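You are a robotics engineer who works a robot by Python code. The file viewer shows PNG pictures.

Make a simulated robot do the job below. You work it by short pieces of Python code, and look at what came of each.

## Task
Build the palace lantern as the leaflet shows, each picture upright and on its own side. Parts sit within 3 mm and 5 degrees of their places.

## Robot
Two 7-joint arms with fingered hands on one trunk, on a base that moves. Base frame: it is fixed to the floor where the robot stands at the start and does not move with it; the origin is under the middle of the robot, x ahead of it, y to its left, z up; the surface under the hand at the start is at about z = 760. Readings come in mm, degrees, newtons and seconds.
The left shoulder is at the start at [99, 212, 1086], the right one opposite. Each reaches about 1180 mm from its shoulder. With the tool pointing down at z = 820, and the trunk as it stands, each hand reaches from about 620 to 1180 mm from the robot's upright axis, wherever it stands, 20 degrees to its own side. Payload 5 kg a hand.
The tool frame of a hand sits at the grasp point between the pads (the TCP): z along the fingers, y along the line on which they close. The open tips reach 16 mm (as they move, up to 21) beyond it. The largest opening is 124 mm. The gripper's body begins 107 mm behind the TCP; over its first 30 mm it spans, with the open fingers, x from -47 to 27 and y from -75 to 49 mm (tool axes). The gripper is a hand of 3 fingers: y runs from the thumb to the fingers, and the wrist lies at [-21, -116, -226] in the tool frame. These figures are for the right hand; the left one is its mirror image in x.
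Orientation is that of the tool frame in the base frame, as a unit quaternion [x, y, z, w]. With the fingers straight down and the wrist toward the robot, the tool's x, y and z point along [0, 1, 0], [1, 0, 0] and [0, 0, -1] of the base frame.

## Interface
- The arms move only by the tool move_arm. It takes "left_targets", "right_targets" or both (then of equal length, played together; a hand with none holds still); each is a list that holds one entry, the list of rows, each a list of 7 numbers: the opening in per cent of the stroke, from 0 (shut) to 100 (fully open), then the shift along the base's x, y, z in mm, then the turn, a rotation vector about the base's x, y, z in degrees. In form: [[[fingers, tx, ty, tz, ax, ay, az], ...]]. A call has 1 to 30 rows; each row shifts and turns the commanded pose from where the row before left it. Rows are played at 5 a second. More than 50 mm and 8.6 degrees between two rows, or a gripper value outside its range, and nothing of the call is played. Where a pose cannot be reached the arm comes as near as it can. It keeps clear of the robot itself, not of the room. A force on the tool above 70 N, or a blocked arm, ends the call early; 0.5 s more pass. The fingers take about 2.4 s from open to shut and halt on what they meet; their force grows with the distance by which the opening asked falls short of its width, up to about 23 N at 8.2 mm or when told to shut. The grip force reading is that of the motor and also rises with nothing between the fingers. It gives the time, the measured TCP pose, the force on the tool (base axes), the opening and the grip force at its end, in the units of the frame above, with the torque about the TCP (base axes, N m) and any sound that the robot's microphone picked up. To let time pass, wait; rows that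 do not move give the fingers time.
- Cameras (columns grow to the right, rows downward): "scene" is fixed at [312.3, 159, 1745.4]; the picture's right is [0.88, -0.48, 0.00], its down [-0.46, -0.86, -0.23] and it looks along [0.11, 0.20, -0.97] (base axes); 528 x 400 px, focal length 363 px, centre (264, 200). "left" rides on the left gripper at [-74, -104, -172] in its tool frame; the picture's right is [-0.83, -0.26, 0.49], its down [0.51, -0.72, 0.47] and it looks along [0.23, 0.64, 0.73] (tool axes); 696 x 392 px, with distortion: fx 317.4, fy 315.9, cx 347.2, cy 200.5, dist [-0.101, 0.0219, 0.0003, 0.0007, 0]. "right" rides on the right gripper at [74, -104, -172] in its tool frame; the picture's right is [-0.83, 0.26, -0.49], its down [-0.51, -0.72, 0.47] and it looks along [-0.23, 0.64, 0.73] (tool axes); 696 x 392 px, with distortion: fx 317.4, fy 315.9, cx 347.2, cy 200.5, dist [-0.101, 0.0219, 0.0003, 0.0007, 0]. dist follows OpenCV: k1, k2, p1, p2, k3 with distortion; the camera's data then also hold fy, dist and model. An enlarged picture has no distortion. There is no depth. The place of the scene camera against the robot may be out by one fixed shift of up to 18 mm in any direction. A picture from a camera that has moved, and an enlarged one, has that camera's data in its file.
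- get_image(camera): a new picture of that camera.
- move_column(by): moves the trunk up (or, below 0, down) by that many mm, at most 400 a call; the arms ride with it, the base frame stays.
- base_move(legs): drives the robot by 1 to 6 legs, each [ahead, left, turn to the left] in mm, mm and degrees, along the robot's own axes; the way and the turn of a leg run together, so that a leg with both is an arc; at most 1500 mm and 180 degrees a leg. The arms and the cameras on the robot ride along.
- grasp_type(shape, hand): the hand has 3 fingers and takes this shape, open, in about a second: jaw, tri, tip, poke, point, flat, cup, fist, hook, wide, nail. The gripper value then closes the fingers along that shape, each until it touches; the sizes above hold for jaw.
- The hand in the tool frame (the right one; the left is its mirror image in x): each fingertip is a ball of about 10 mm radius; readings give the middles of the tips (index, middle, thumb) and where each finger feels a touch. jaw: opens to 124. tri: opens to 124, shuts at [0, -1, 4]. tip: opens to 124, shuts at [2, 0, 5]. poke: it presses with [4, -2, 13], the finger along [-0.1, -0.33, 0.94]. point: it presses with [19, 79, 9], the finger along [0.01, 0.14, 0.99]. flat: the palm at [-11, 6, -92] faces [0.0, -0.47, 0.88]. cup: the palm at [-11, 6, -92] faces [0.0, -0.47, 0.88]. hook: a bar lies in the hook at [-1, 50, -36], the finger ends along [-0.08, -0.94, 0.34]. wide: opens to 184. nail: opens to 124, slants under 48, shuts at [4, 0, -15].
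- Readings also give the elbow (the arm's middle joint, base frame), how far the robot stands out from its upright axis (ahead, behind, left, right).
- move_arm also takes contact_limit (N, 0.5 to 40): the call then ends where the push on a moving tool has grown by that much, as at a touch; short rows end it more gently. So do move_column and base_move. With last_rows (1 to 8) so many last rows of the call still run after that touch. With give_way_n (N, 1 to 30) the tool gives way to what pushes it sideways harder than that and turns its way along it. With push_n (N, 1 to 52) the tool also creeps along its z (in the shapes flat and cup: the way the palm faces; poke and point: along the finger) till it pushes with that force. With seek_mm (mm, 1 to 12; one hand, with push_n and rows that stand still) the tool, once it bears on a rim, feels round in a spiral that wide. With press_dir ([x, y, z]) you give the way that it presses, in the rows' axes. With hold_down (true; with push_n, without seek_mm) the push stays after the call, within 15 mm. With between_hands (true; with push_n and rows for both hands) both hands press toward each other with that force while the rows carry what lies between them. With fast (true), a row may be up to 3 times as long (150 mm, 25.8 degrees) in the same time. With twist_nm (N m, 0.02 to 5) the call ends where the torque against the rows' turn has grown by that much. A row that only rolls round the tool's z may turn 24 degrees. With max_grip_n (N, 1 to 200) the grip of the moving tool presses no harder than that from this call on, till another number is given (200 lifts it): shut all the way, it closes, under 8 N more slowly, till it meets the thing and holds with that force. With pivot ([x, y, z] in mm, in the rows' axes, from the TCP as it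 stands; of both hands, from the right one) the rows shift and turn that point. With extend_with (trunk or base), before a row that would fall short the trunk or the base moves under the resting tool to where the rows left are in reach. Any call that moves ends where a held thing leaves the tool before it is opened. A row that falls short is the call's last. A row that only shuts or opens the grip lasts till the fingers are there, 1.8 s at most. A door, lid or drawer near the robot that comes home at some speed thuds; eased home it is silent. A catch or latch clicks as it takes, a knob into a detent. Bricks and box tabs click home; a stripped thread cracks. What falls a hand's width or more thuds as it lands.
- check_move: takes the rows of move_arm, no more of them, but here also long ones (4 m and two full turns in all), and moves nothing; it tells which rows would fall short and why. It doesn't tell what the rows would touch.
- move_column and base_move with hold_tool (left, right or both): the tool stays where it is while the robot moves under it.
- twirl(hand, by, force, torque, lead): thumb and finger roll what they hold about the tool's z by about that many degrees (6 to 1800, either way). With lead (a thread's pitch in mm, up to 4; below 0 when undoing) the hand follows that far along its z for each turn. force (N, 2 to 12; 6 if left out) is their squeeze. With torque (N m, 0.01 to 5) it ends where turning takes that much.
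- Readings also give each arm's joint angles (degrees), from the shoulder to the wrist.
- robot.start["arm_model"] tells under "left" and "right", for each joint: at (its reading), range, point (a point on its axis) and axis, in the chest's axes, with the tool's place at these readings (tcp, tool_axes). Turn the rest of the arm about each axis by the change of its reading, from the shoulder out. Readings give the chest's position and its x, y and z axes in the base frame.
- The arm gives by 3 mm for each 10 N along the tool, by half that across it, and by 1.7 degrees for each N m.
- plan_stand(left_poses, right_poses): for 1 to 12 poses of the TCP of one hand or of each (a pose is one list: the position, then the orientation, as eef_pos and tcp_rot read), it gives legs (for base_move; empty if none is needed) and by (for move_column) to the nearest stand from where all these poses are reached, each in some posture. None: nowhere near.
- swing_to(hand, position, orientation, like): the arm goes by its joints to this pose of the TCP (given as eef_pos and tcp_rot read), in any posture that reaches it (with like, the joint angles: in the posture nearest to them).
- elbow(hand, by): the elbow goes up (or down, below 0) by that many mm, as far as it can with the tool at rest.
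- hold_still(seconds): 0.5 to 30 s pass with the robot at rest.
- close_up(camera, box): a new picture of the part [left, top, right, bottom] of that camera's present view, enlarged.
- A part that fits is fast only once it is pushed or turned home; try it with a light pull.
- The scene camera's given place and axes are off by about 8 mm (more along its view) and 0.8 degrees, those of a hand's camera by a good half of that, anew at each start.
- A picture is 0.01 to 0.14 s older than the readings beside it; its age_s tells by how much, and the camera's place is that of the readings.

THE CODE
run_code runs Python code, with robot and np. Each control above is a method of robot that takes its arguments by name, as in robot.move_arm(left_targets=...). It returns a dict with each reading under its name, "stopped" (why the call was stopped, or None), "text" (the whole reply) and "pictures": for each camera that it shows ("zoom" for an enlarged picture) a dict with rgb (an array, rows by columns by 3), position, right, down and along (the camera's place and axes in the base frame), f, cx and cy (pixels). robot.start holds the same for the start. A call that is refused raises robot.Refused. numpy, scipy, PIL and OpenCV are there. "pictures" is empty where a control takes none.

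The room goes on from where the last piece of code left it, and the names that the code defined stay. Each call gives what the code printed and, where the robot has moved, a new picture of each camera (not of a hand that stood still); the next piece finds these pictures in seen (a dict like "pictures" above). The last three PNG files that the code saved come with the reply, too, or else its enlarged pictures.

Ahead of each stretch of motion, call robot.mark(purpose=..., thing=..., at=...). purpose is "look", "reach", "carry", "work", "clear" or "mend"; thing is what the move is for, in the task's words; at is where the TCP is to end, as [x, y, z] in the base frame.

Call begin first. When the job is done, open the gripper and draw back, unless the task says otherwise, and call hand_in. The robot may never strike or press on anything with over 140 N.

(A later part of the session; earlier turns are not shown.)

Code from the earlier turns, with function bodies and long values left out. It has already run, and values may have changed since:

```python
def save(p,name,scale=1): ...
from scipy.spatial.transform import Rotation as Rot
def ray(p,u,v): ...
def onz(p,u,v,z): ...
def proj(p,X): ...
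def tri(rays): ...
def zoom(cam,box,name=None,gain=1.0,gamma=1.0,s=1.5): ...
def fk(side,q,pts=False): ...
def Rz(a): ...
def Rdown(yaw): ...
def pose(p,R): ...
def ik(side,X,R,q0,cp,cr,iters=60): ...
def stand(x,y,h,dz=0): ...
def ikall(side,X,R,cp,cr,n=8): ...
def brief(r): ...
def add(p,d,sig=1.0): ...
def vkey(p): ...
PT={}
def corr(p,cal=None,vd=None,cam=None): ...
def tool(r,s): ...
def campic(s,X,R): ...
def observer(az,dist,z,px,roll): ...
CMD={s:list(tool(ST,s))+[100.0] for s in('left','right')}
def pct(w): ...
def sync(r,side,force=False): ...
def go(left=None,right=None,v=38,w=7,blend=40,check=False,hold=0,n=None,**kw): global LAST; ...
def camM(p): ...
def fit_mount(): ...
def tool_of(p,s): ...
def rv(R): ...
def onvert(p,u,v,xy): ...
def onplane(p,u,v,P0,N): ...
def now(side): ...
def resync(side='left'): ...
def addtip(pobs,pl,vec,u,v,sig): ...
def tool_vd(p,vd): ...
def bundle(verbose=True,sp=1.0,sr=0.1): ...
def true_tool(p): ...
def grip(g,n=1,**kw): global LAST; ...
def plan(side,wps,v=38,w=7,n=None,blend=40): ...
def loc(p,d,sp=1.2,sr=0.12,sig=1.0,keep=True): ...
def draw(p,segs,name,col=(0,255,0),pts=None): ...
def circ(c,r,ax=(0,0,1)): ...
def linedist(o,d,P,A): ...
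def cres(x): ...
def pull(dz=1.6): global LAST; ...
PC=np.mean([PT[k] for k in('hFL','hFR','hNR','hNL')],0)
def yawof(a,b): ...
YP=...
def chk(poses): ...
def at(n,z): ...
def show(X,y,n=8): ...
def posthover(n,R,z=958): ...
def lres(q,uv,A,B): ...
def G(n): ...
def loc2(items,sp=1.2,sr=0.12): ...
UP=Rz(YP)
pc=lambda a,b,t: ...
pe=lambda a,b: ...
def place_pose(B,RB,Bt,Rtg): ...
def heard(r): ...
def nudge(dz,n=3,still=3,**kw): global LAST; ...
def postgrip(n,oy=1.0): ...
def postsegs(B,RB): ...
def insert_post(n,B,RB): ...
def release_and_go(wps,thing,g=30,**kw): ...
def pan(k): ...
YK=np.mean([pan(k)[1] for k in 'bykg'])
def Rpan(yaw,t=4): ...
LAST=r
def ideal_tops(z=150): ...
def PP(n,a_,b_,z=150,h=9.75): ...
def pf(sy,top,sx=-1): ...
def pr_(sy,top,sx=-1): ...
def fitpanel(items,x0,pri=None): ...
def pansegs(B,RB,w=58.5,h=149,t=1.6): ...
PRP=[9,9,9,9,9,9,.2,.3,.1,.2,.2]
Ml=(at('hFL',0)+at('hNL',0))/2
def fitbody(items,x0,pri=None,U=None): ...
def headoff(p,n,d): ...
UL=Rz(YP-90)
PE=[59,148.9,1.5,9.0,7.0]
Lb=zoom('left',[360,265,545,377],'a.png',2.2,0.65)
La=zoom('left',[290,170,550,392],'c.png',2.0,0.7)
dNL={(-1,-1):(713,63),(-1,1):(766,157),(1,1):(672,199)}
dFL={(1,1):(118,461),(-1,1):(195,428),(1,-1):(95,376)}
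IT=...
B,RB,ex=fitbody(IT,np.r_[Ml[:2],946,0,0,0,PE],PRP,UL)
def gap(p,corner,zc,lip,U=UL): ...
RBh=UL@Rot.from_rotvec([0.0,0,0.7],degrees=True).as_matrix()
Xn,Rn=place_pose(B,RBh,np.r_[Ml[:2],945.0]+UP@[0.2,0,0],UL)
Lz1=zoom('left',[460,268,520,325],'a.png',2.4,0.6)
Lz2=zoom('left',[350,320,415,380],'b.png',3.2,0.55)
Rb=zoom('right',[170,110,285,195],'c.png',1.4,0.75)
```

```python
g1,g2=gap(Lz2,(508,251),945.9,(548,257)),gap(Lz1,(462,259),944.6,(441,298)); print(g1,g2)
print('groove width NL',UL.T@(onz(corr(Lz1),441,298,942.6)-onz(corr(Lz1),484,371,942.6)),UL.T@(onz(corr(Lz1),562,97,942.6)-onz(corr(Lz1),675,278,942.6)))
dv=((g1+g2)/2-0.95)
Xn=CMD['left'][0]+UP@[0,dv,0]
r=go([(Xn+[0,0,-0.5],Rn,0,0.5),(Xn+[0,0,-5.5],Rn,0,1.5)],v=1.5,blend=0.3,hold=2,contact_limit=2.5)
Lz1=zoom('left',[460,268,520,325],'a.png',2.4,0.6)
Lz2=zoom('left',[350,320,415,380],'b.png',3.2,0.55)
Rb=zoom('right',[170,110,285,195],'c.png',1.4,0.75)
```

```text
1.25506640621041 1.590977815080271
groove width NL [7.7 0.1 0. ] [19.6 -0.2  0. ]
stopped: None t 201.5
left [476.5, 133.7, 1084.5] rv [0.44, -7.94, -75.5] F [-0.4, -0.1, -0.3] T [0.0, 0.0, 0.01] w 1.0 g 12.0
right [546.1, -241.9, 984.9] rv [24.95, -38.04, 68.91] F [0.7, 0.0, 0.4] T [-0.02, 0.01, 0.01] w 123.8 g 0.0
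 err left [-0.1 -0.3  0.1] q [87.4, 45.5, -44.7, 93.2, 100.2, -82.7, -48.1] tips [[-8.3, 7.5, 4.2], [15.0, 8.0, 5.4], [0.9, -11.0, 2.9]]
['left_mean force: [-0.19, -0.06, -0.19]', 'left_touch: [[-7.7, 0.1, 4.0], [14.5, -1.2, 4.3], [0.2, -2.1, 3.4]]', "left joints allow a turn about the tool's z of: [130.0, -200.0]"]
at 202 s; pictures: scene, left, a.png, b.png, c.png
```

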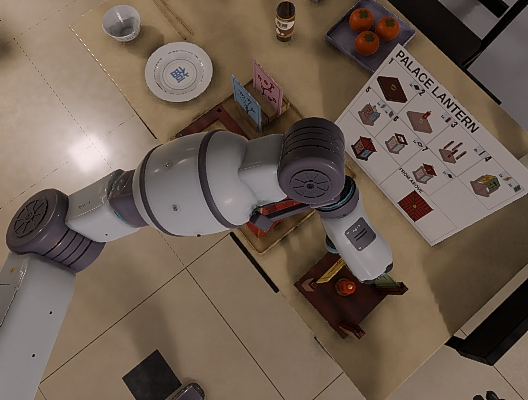

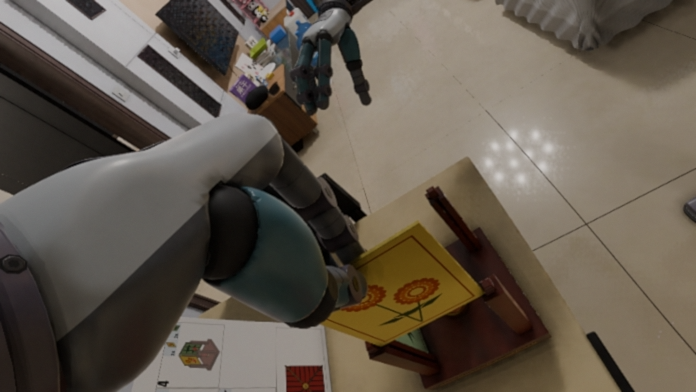

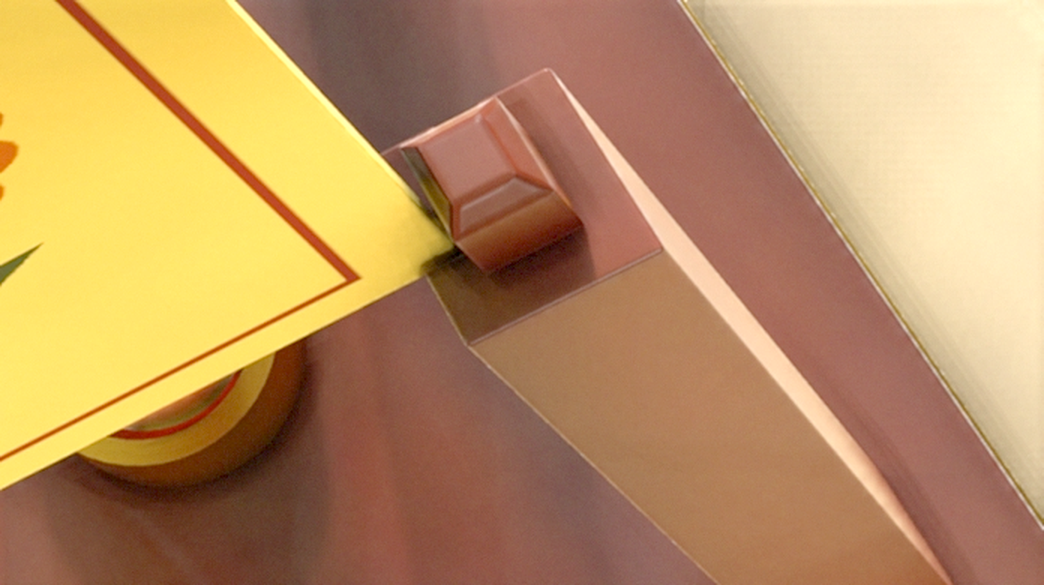

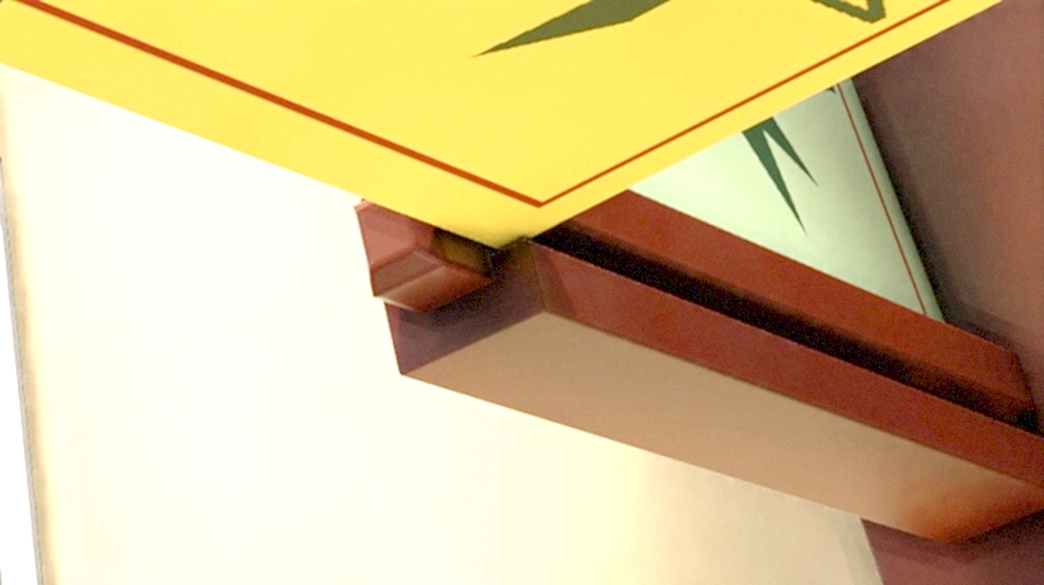

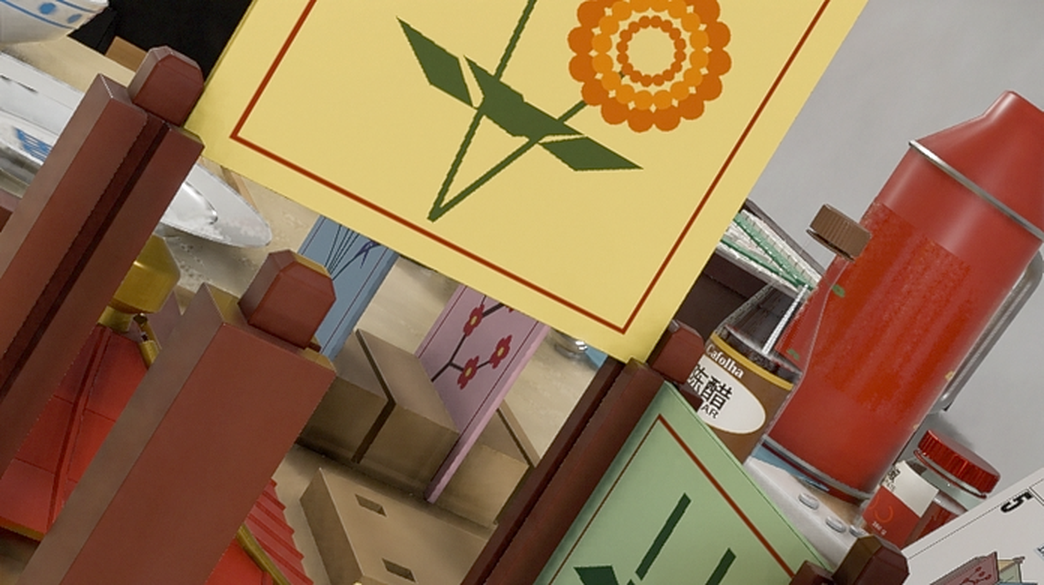

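```python
Bn=np.r_[Ml[:2],939.7]; RBh=UL@Rot.from_rotvec([0.6,-0.55,0],degrees=True).as_matrix()
Xn,Rn=place_pose(Bn,RBh,Bn,UL); Xs=Xn+[0,0,PC[2]-939.7]
robot.mark(purpose='carry',thing='yellow panel',at=list(Xs))
X0,R_=CMD['left'][0].copy(),CMD['left'][1]
r=go([(X0+[0,0,-8],R_,0,4),(Xn+[0,0,-45],Rn,0,8),(Xs+[0,0,8],Rn,0,10),(Xs+[0,0,-3],Rn,0,3)],v=8,blend=2,hold=2,contact_limit=7)
La=zoom('left',[290,150,570,392],'a.png',2.2,0.65)
Ra=zoom('right',[110,125,310,300],'b.png',2.2,0.65)
```

```text
stopped: stopped in row 24 (left hand): the force on the tool changed by as much as was asked; the commanded pose now lies on the row's line, as far along as the tool got t 209.2
left [477.0, 131.2, 937.7] rv [0.17, -7.51, -75.86] F [0.9, -0.7, 1.4] T [-0.02, -0.01, 0.0] w 0.0 g 11.9
right [545.8, -242.0, 985.1] rv [24.95, -38.04, 68.91] F [0.4, 0.0, -0.2] T [0.02, -0.02, -0.01] w 123.8 g 0.0
 err left [0. 0. 0.] q [77.6, 45.3, -47.7, 91.1, 96.4, -74.6, -56.5] tips [[-7.4, 6.9, 4.1], [15.4, 7.8, 4.9], [0.7, -10.7, 2.6]]
['left_mean force: [0.17, 0.41, 7.38]', 'left_touch: [[-8.3, 0.5, 4.7], [15.6, 0.1, 3.9], [1.1, -3.0, 3.8]]', "left joints allow a turn about the tool's z of: [130.0, -200.0]", "stopped in row 24 (left hand): the force on the tool changed by as much as was asked; the commanded pose now lies on the row's line, as far along as the tool got"]
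at 209 s; pictures: scene, left, a.png, b.png
```

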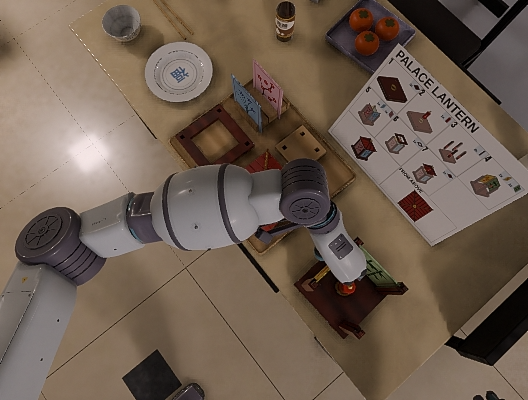

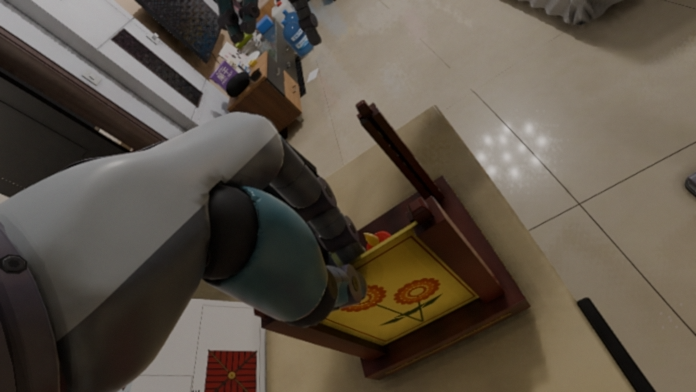

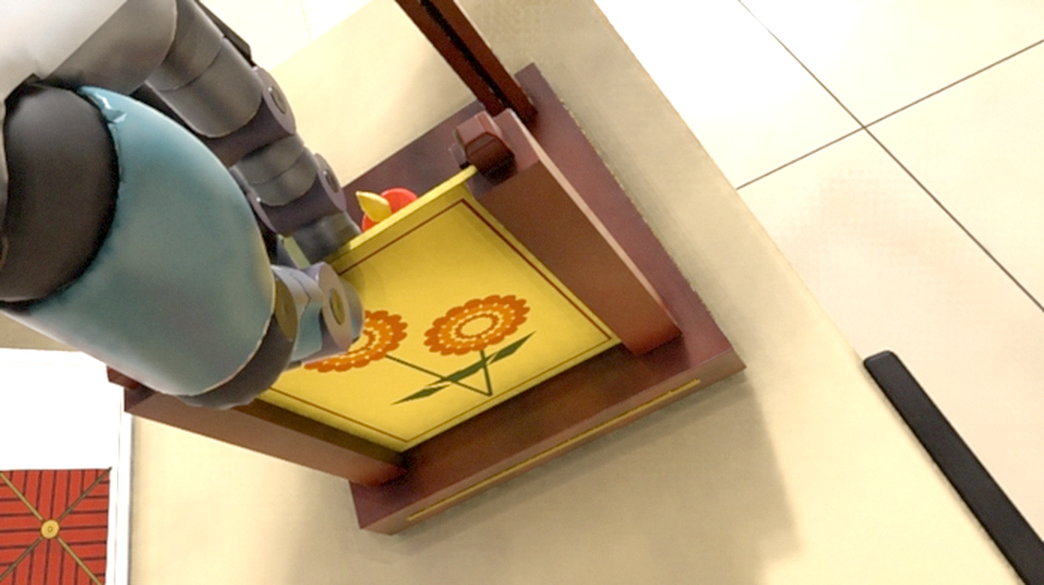

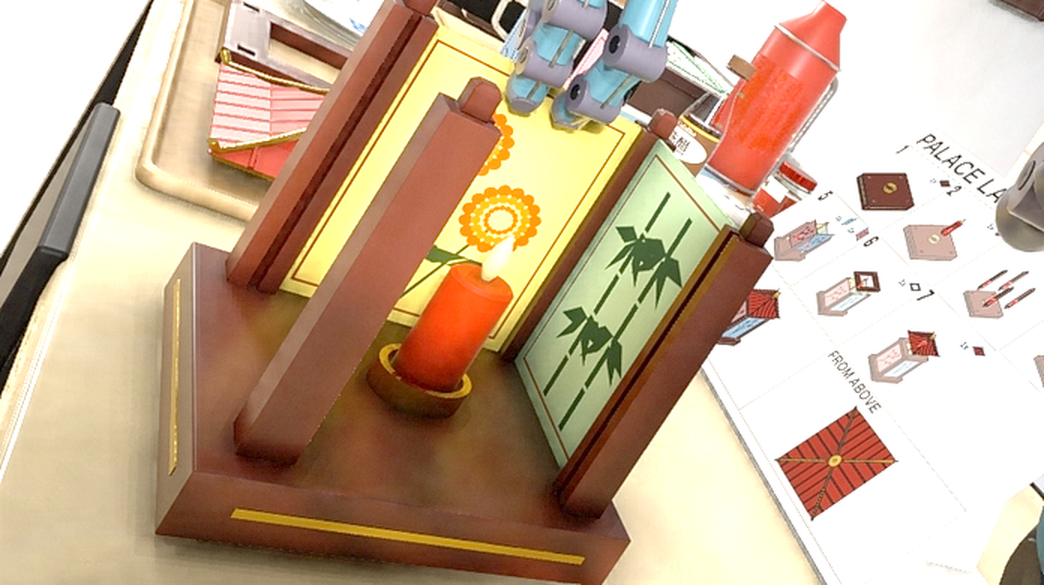

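```python
Sp=zoom('scene',[218,50,308,140],None,1.6,0.7)
draw(Sp,[[PT[k+'TL'],PT[k+'TR']] for k in 'bk'],'c.png')
X0,Rn=CMD['left'][0].copy(),CMD['left'][1]
robot.mark(purpose='clear',thing='yellow panel',at=list(X0+[0,0,60]))
r=grip(pct(18),1)
Rk=Rpan(YK,4.4)
Cb=pan('b')[0]; Xg=Cb-[0,0,12]-Rk@[0,-0.6,4.2]
robot.mark(purpose='reach',thing='blue panel',at=list(Xg))
r=go([(X0+[0,0,55],Rn,pct(18),20),(X0+[0,50,78],Rz(6)@Rn,pct(18)),(Xg+[0,-40,85],Rk,pct(18)),(Xg+[0,0,38],Rk,pct(18),20)],v=40,blend=22,hold=2)
a=zoom('left',[200,180,620,392],'a.png',1.8,0.7)
b=zoom('scene',[275,215,425,355],'b.png',2.2,0.65)
```

```text
stopped: None t 210.6
left [476.6, 132.7, 936.7] rv [0.17, -7.51, -75.86] F [0.5, 0.0, 0.2] T [-0.01, 0.01, -0.02] w 17.2 g 0.2
right [546.1, -242.0, 985.0] rv [24.95, -38.04, 68.91] F [0.5, -0.5, -0.6] T [-0.01, 0.0, 0.02] w 123.8 g 0.1
['left_fingertips: [[-7.8, 17.8, 5.4], [16.5, 17.8, 4.6], [-0.4, -19.9, 3.9]]', 'right_fingertips: [[8.5, 71.4, 4.3], [-15.8, 72.4, 5.2], [-0.2, -71.9, 1.8]]']
stopped: None t 215.3
left [507.3, 605.5, 947.4] rv [0.57, -4.3, 10.63] F [-0.1, 0.5, -0.1] T [0.01, -0.02, 0.0] w 16.8 g 0.0
right [545.9, -242.0, 985.1] rv [24.95, -38.04, 68.91] F [0.3, -0.7, 0.6] T [0.0, 0.0, 0.0] w 123.8 g 0.1
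 err left [ 0.1  0.6 -0.2] q [79.3, 58.8, -42.4, 64.2, 70.3, -55.0, -4.8] tips [[-7.7, 19.6, 5.1], [16.5, 17.8, 4.6], [-0.4, -19.9, 3.9]]
['left_mean force: [-0.09, 0.0, 0.24]', "left joints allow a turn about the tool's z of: [50.0, -130.0]"]
at 215 s; pictures: scene, left, c.png, a.png, b.png
```

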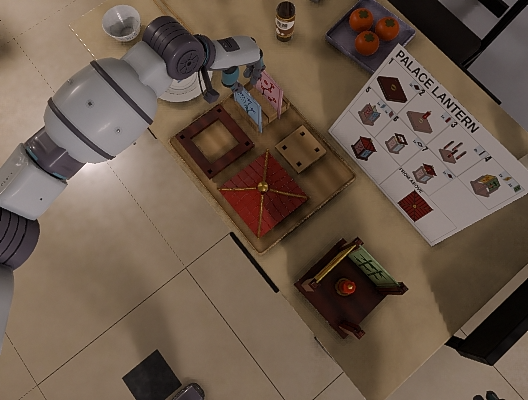

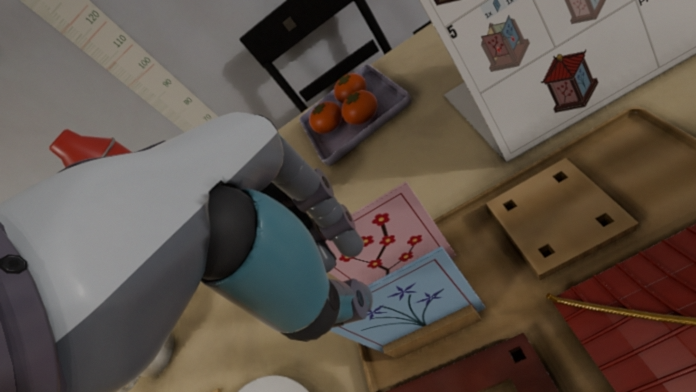

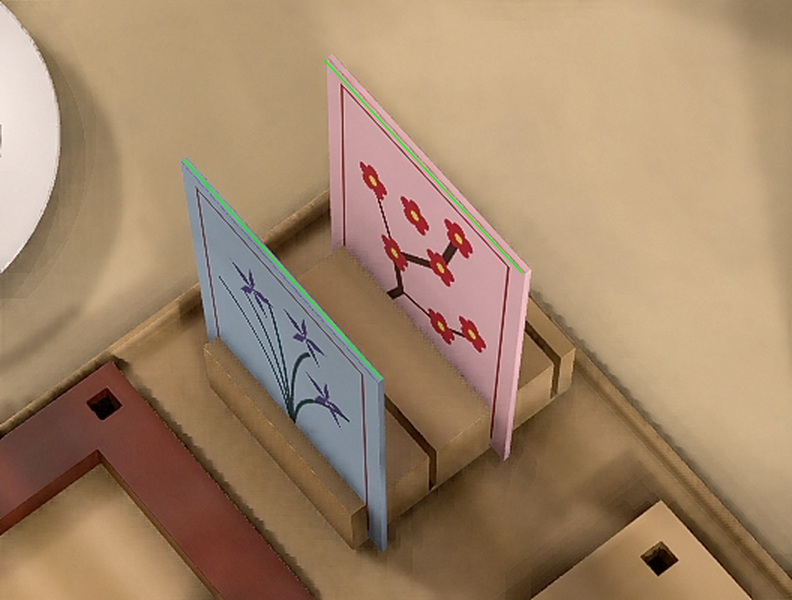

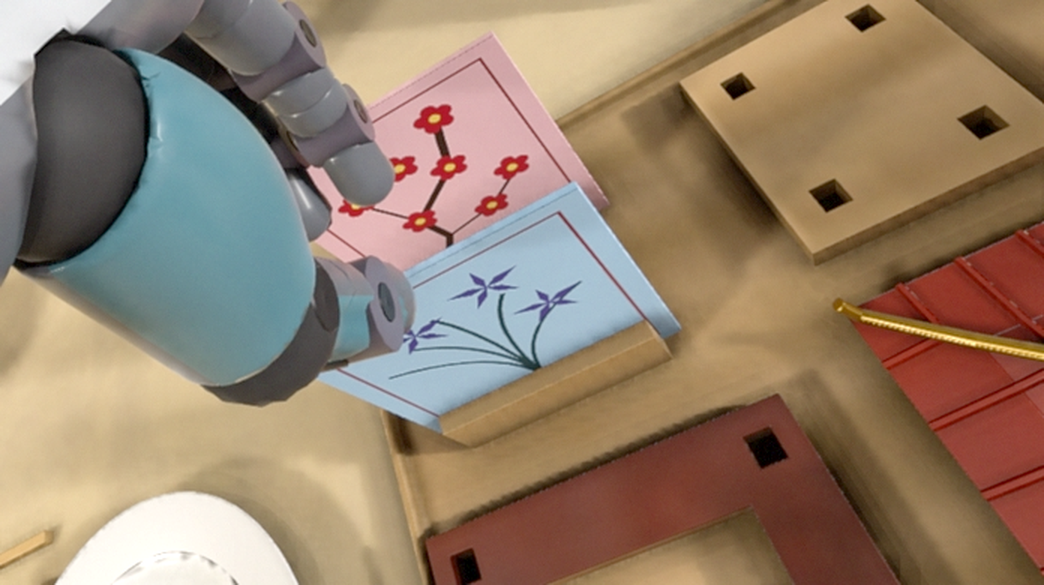

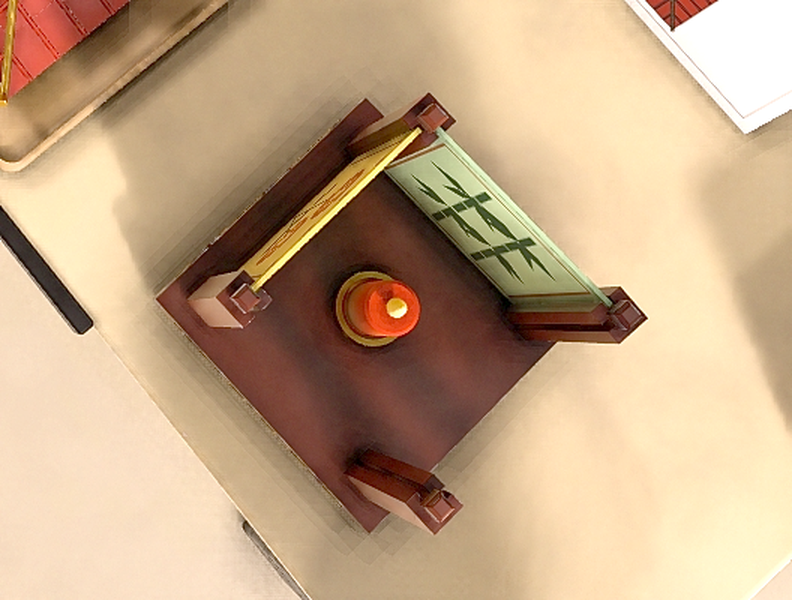

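```python
loc(a,dict(bTR=(576,184),fFR=(765,448),fFL=(466,566),holdNL=(813,250),rFL=(838,304)),sig=1.5,keep=False)
X,R=true_tool(a); print(X,rv(R),CMD['left'][0])
assert np.linalg.norm(X-CMD['left'][0])<4
CMD['left'][0]=0.6*X+0.2*np.array(LAST['left_eef_pos'])+0.2*CMD['left'][0]; CMD['left'][1]=R
r=go([(Xg+[0,0,24],Rk,pct(18)),(Xg,Rk,pct(18))],v=10,blend=3)
r=grip(0,3,max_grip_n=13); print(r.get('left_mean force'))
assert all(t is not None for t in r['left_touch']) and abs(r['left_wrist_force'][2])<3
X0=CMD['left'][0].copy()
Mr=(at('hFR',0)+at('hNR',0))/2
Rt=Rpan(YP-90,4.6); Xh=Mr+[0,0,962+149.5-12]-Rt@[0,-0.6,4.2]
robot.mark(purpose='carry',thing='blue panel',at=list(Xh))
W=[(X0+[0,0,35],Rk,0,11),(X0+[0,0,165],Rk,0,32),(X0+[0,-60,215],Rz(-8)@Rk,0),(Xh+[3,50,22],Rt,0),(Xh,Rt,0,22)]
n=len(plan('left',W,42,6.5,None,20)[0]); print(n)
r=go(W,v=42,w=6.5,blend=20,hold=min(4,30-n))
La=zoom('left',[290,170,550,392],'a.png',2.0,0.7)
Lb=zoom('left',[350,275,535,387],'b.png',2.2,0.65)
Ra=zoom('right',[170,10,370,225],'c.png',1.5,0.75)
```

```text
loc left [-0.66, -0.02, 1.13, -0.02, 0.14, -0.02] res [-1.6, -2.1, 1.1, -1.0, -0.2, 0.6, 0.9, 3.0, -0.1, 0.3]
[507.8 607.  949.5] [0.49, -4.26, 10.9] [507.2 604.9 947.6]
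stopped: None t 216.8
left [506.9, 604.3, 907.2] rv [0.16, -4.54, 10.79] F [0.3, 1.0, 0.4] T [0.02, -0.02, -0.03] w 16.8 g 0.1
right [546.2, -242.0, 984.9] rv [24.95, -38.04, 68.91] F [-0.3, -0.5, 0.8] T [-0.02, 0.01, 0.0] w 123.8 g 0.1
 err left [-0.3 -0.6 -2.4] q [76.3, 57.9, -42.0, 63.1, 70.5, -51.6, -5.7] tips [[-7.7, 19.6, 5.1], [16.5, 17.8, 4.6], [-0.4, -19.9, 3.9]]
["left joints allow a turn about the tool's z of: [50.0, -130.0]"]
stopped: None t 218.5
left [506.7, 604.3, 907.2] rv [0.16, -4.55, 10.88] F [-0.8, -0.9, 0.0] T [-0.01, -0.01, 0.04] w 0.1 g 13.2
right [546.1, -241.9, 985.0] rv [24.95, -38.04, 68.91] F [0.3, 0.5, 0.2] T [0.01, 0.01, 0.02] w 123.8 g 0.1
['left_fingertips: [[-9.5, 7.3, 5.1], [15.4, 7.9, 4.9], [-0.2, -11.0, 3.2]]', 'left_touch: [[-8.6, -1.0, 4.1], [15.5, -0.4, 4.8], [0.0, -3.1, 4.3]]', 'right_fingertips: [[8.5, 71.4, 4.3], [-15.8, 72.4, 5.2], [-0.2, -71.9, 1.8]]']
[-0.07, -0.28, 0.09]
26
stopped: None t 224.6
left [510.4, 6.7, 1102.4] rv [-3.23, -3.75, -76.05] F [-0.4, -0.1, -0.7] T [0.0, -0.02, -0.02] w 0.1 g 13.1
right [546.1, -242.0, 984.9] rv [24.95, -38.04, 68.91] F [-0.1, 0.2, -0.7] T [0.0, -0.01, 0.01] w 123.8 g 0.1
 err left [-0.3 -0.5 -1.3] q [92.3, 32.5, -48.0, 89.4, 95.5, -85.1, -37.4] tips [[-9.5, 7.3, 5.1], [15.6, 8.4, 4.7], [-0.2, -11.0, 3.2]]
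['left_mean force: [-0.13, 0.26, -0.45]', 'left_touch: [[-7.9, 0.1, 4.1], [16.4, 1.3, 3.9], [0.2, -1.8, 4.0]]', "left joints allow a turn about the tool's z of: [130.0, -220.0]"]
at 225 s; pictures: scene, left, a.png, b.png, c.png
```

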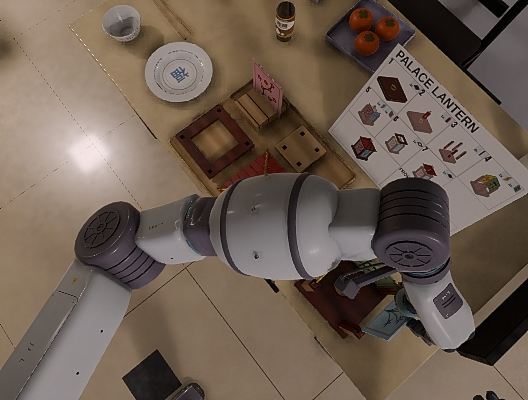

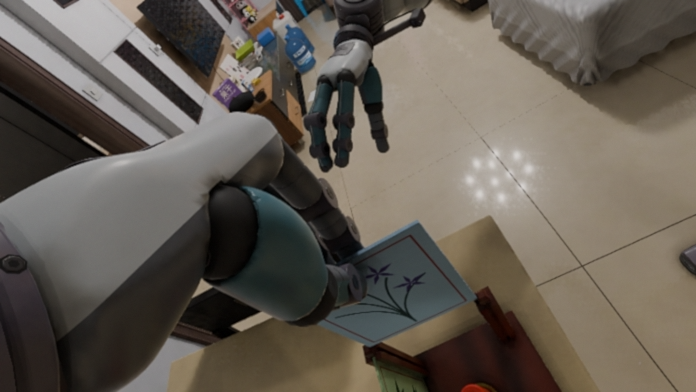

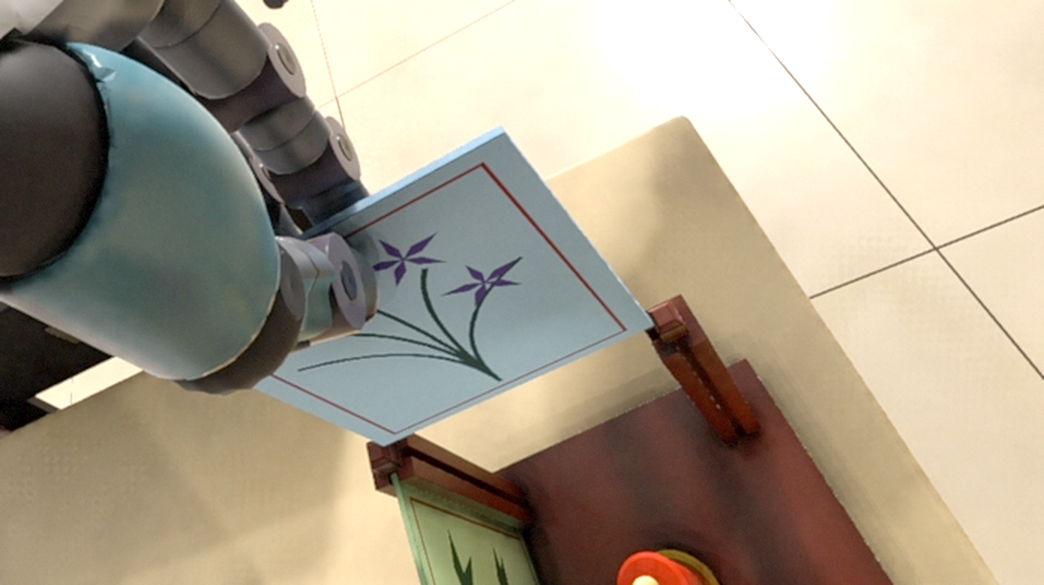

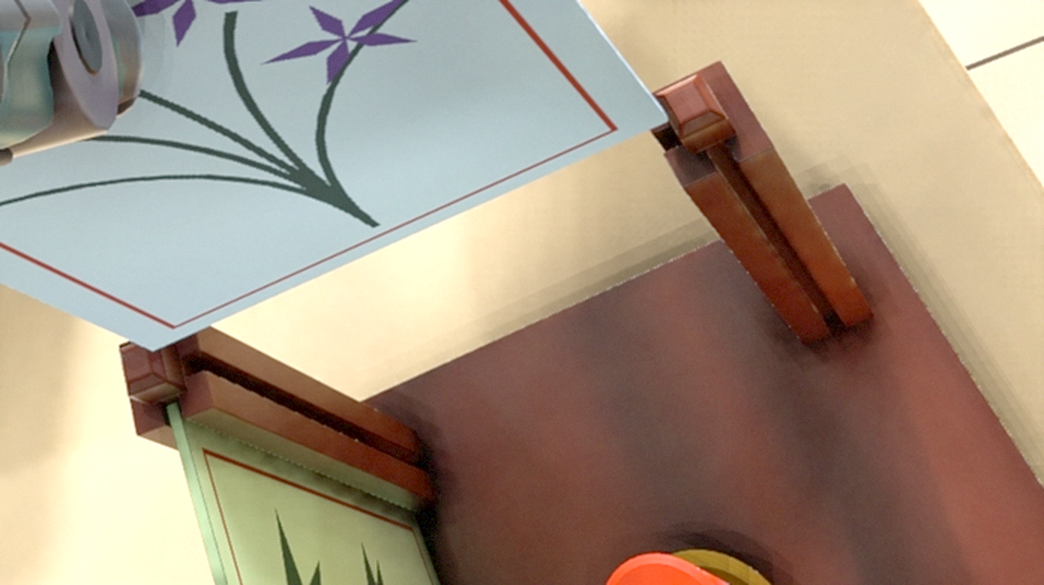

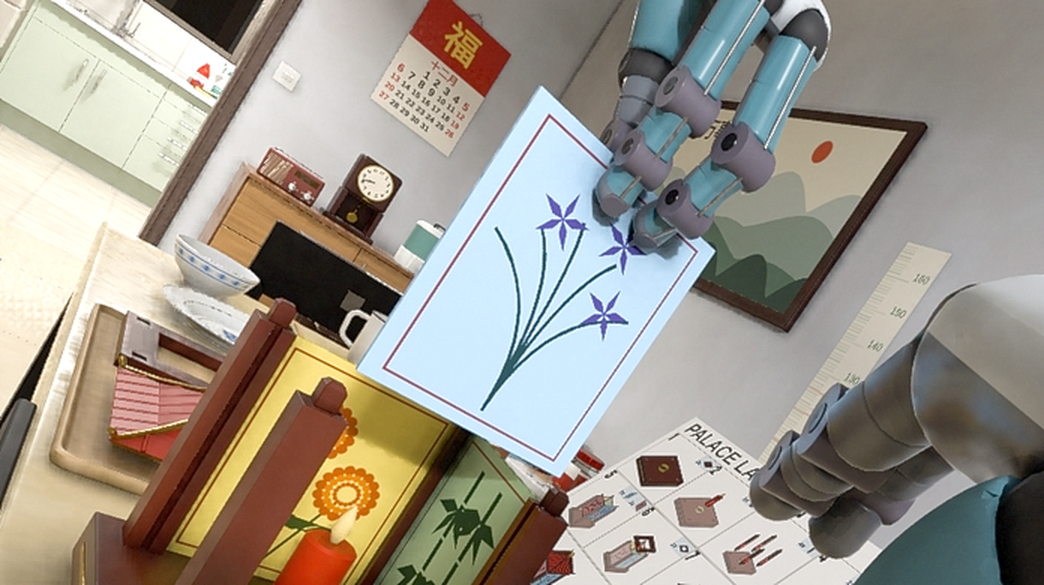

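```python
Rb=zoom('right',[190,130,305,215],'a.png',1.4,0.75)
```

```text
at 225 s; pictures: a.png
```

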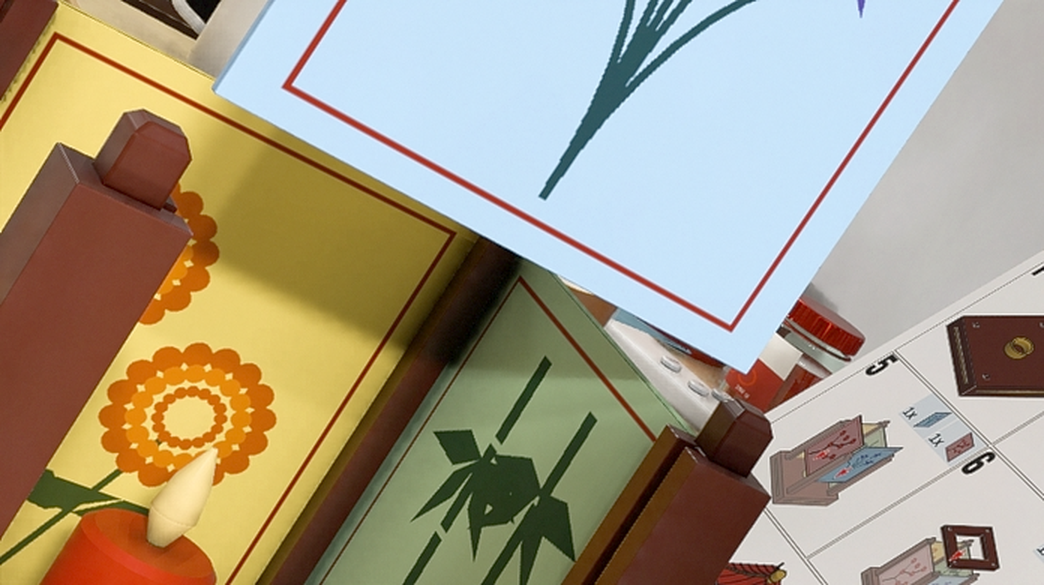

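```python
dNR={(-1,-1):(721,61),(-1,1):(773,147),(1,1):(687,186)}; dFR={(1,1):(137,433),(-1,1):(215,407),(1,-1):(120,345)}
loc2([(Lb,'cNR',(845,183)),(Lb,('cNR','cFR'),(364,401)),(Lb,('cNR','cNL'),(1040,485)),(La,('cNR','cNL'),(893,582))]+[(Lb,PP('NR',*k),uv) for k,uv in dNR.items()]+[(Lb,PP('FR',*k),uv) for k,uv in dFR.items()])
loc2([(Rb,PP('NR',-1,1),(58,143)),(Rb,PP('NR',1,-1),(193,236)),(Rb,PP('FR',-1,1),(667,425)),(Rb,PP('FR',1,-1),(771,499)),(Ra,'cNL',(95,512))])
headoff(Lb,'NR',dNR); headoff(Lb,'FR',dFR)
PE=[59.1,149,1.5,9.05,6.95]
IT=[(Lb,pf(-1,0),(669,121)),(Lb,pf(1,0),(153,351)),(Lb,pr_(-1,0),(615,129)),(Lb,pr_(1,0),(173,327)),(La,pf(-1,1),(503,132)),(La,pr_(-1,1),(483,164)),
 (Rb,pf(-1,0,1),(217,94)),(Rb,pf(1,0,1),(747,374)),(Rb,pr_(-1,0,1),(286,87)),(Rb,pr_(1,0,1),(731,329)),(Ra,pf(-1,1,1),(541,85)),(Ra,pf(1,1,1),(717,252)),(Ra,pr_(-1,1,1),(550,114)),(Ra,pr_(1,1,1),(697,251))]
B,RB,ex=fitbody(IT,np.r_[Mr[:2],962,0,0,0,PE],PRP,UL)
print([UP.T@(B+RB@[0,y,0]-Mr) for y in(59,-59)])
```

```text
loc left [0.02, -0.01, 1.93, 0.15, 0.09, 0.16] res [1.1, 1.8, 0.5, -0.4, 1.4, 0.0, -1.1, 1.0, -1.9, -3.7, 0.6, 3.0, 2.4, 0.2, -6.0, -2.5, 2.0]
loc right [1.68, 0.56, -0.74, 0.06, -0.04, 0.0] res [0.4, 0.6, -0.2, 0.5, -1.2, -0.2, 1.1, -0.5, -0.2, -1.6]
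NR head offset u,v [[0.1, 0.2], [0.4, 0.2], [-0.7, 0.2]]
FR head offset u,v [[0.6, -0.7], [0.5, 1.1], [-0.7, -0.2]]
fit [509.21, 9.17, 963.32, -0.89, 0.21, -1.46, 59.14, 149.06, 1.37, 9.09, 6.94] 
 sd [0.08, 0.13, 0.11, 0.06, 0.12, 0.1] 
 res [-0.3, -0.2, -0.1, -0.2, 0.9, 0.2, 1.0, 0.5, 2.9, 0.3, 1.0, -1.1, 0.1, -0.5, -0.5, 0.8, 1.9, -0.3, 0.7, 0.6, 3.0, 0.8, -0.8, -1.4, 1.2, 0.6, 0.8, 0.3]
[array([ 58. ,   0.5, 962.4]), array([-60. ,   3.5, 964.2])]
at 225 s; pictures: none, as the robot has not moved
```

```python
Xn,Rn=place_pose(B,RB,np.r_[Mr[:2],945.8]+UP@[0,0.1,0],UL); print(Xn,rv(Rn))
robot.mark(purpose='carry',thing='blue panel',at=list(Xn-[0,0,153]))
r=go([(Xn+[0,0,13],Rn,0,2),(Xn,Rn,0,4)],v=3,w=0.8,blend=1,hold=3)
Lz1=zoom('left',[448,270,508,327],'a.png',2.4,0.6)
Lz2=zoom('left',[345,320,410,380],'b.png',3.2,0.55)
Rb=zoom('right',[190,130,305,215],'c.png',1.4,0.75)
```

```text
[ 510.     5.6 1086.2] [-2.38, -4.7, -74.54]
stopped: None t 226.9
left [509.1, 4.4, 1084.1] rv [-2.96, -4.7, -74.53] F [-1.1, 0.3, -0.1] T [-0.01, -0.01, 0.0] w 0.9 g 13.4
right [546.1, -242.0, 984.9] rv [24.95, -38.04, 68.91] F [0.6, 0.3, -0.9] T [0.04, 0.02, -0.02] w 123.8 g 0.1
 err left [-0.9 -1.2 -2.1] q [90.5, 33.3, -48.0, 91.2, 93.7, -82.7, -36.5] tips [[-9.5, 7.3, 5.1], [15.2, 8.4, 3.8], [-0.2, -11.0, 3.2]]
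['left_mean force: [-0.06, -0.01, -0.33]', 'left_touch: [[-9.0, -0.3, 4.2], [14.4, 1.1, 2.7], [-0.3, -3.7, 4.3]]', "left joints allow a turn about the tool's z of: [140.0, -200.0]"]
at 227 s; pictures: scene, left, a.png, b.png, c.png
```

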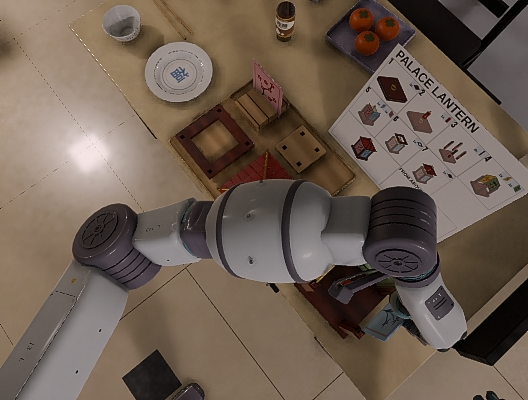

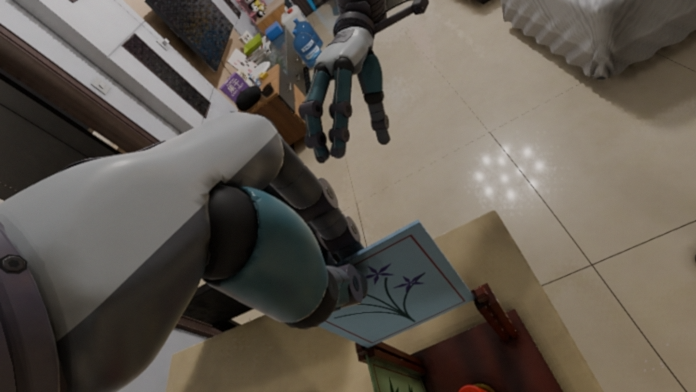

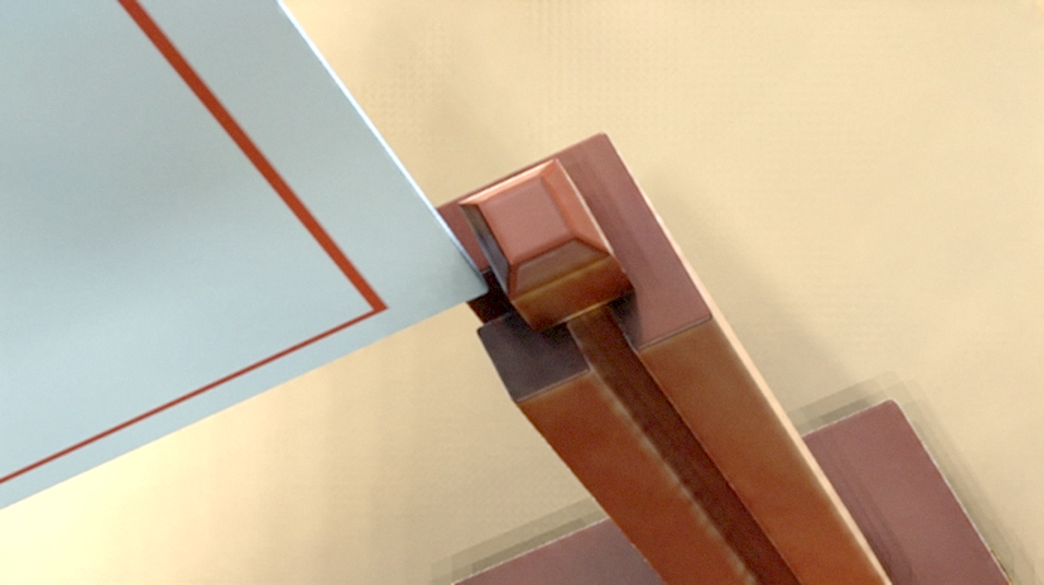

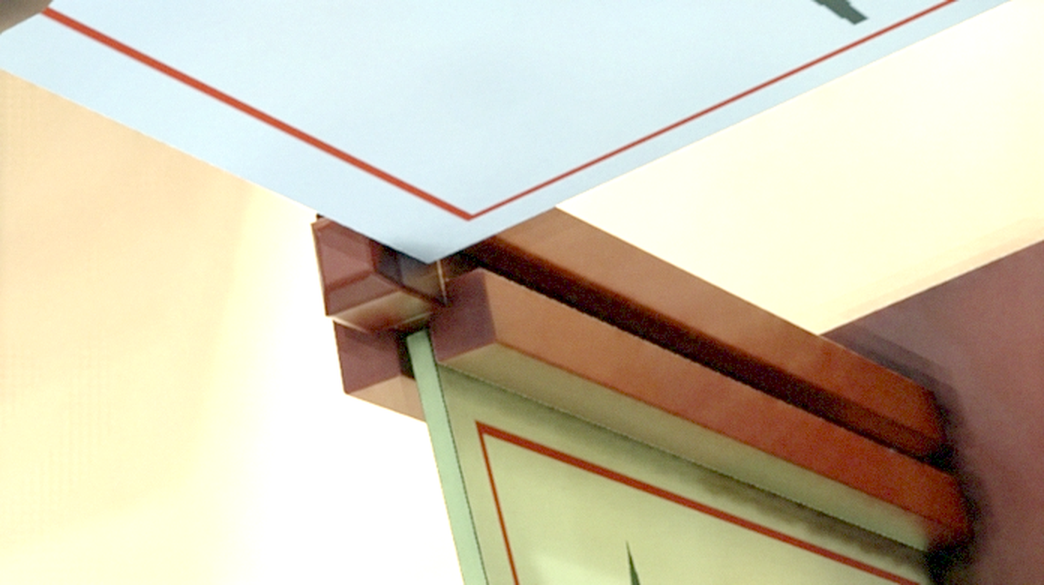

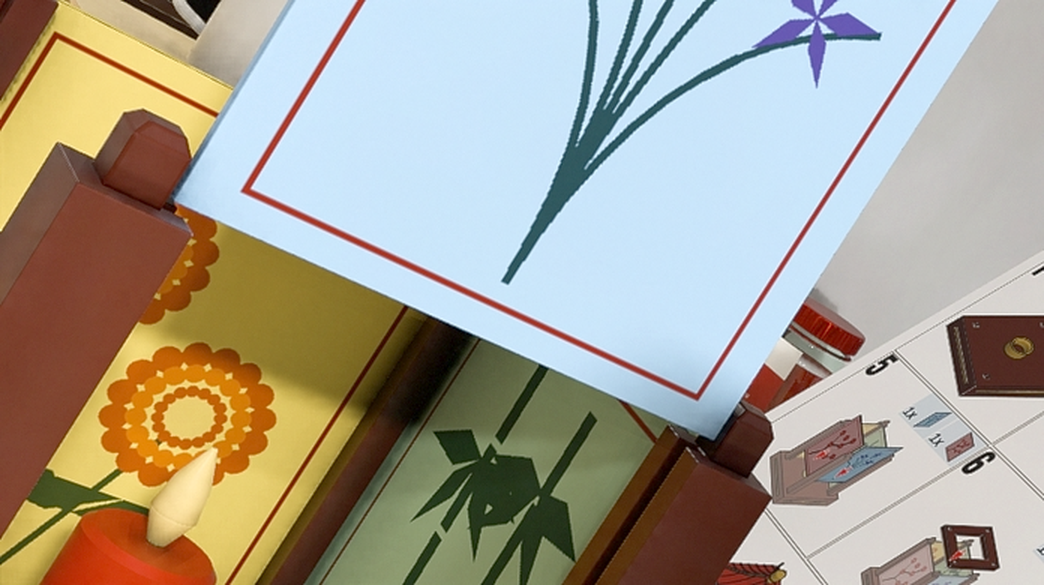

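```python
loc2([(Rb,PP('NR',-1,1),(58,143)),(Rb,PP('NR',1,-1),(193,236)),(Rb,PP('FR',-1,1),(667,425)),(Rb,PP('FR',1,-1),(771,499))])
c1=onplane(Rb,245,191,Mr+UP@[0,-1.5,0],UP[:,1]); c2=onplane(Rb,697,397,Mr+UP@[0,-1.5,0],UP[:,1])
print(UP.T@(c1-Mr)+[-9.05,0,-6.95],UP.T@(c2-Mr)+[9.05,0,-6.95])
z1,z2=c1[2]-6.95,c2[2]-6.95
g1,g2=gap(Lz1,(489,292),z1,(478,329)),gap(Lz2,(428,264),z2,(483,269)); print('gaps NR,FR',g1,g2)
def endgap(p,corner,zc,lip,U=UL):
    c_=onz(corr(p),*corner,zc); l_=onz(corr(p),*lip,942.6); return (U.T@(c_-l_))[1]
print('overlap',endgap(Lz1,(489,292),z1,(478,329)),endgap(Lz2,(428,264),z2,(483,269)))
```

```text
loc right [1.45, 0.75, -0.37, -0.0, -0.09, -0.02] res [0.5, 0.2, -0.2, 0.4, -1.3, -0.2, 0.9, -0.4]
[-57.9  -1.5 944.8] [ 59.7  -1.5 946.7]
gaps NR,FR 1.9031131917881288 1.3885526630672433
overlap -2.7090348552148695 4.539027727999614
at 227 s; pictures: none, as the robot has not moved
```

```python
Bn=np.r_[Mr[:2],945.7]+UP@[0.9,-0.7,0]; RBh=UL@Rot.from_rotvec([0.3,0,0.25],degrees=True).as_matrix()
Xn,Rn=place_pose(Bn,RBh,np.r_[Mr[:2],945.2],UL)
r=go([(Xn,Rn,0,0.7)],v=2,w=0.4,blend=0.5,hold=3)
Lz1=zoom('left',[448,270,508,327],'a.png',2.4,0.6)
Lz2=zoom('left',[345,320,410,380],'b.png',3.2,0.55)
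Rb=zoom('right',[190,130,305,215],'c.png',1.4,0.75)
```

```text
stopped: None t 228.2
left [509.0, 4.6, 1083.9] rv [-2.79, -4.71, -74.87] F [0.1, -0.2, -0.5] T [0.0, 0.04, -0.02] w 1.1 g 13.4
right [546.0, -242.0, 984.9] rv [24.95, -38.04, 68.91] F [0.2, 0.0, 0.4] T [-0.02, 0.01, 0.0] w 123.8 g 0.1
 err left [-0.6 -1.6 -1.8] q [90.5, 33.2, -48.0, 91.0, 93.9, -83.0, -37.1] tips [[-9.5, 7.3, 5.1], [15.8, 9.8, 3.3], [-0.2, -11.0, 3.2]]
['left_mean force: [-0.21, -0.3, 0.1]', 'left_touch: [[-8.0, -0.7, 4.2], [15.7, 1.4, 3.0], [0.4, -3.1, 4.1]]', "left joints allow a turn about the tool's z of: [140.0, -200.0]"]
at 228 s; pictures: scene, a.png, b.png, c.png
```

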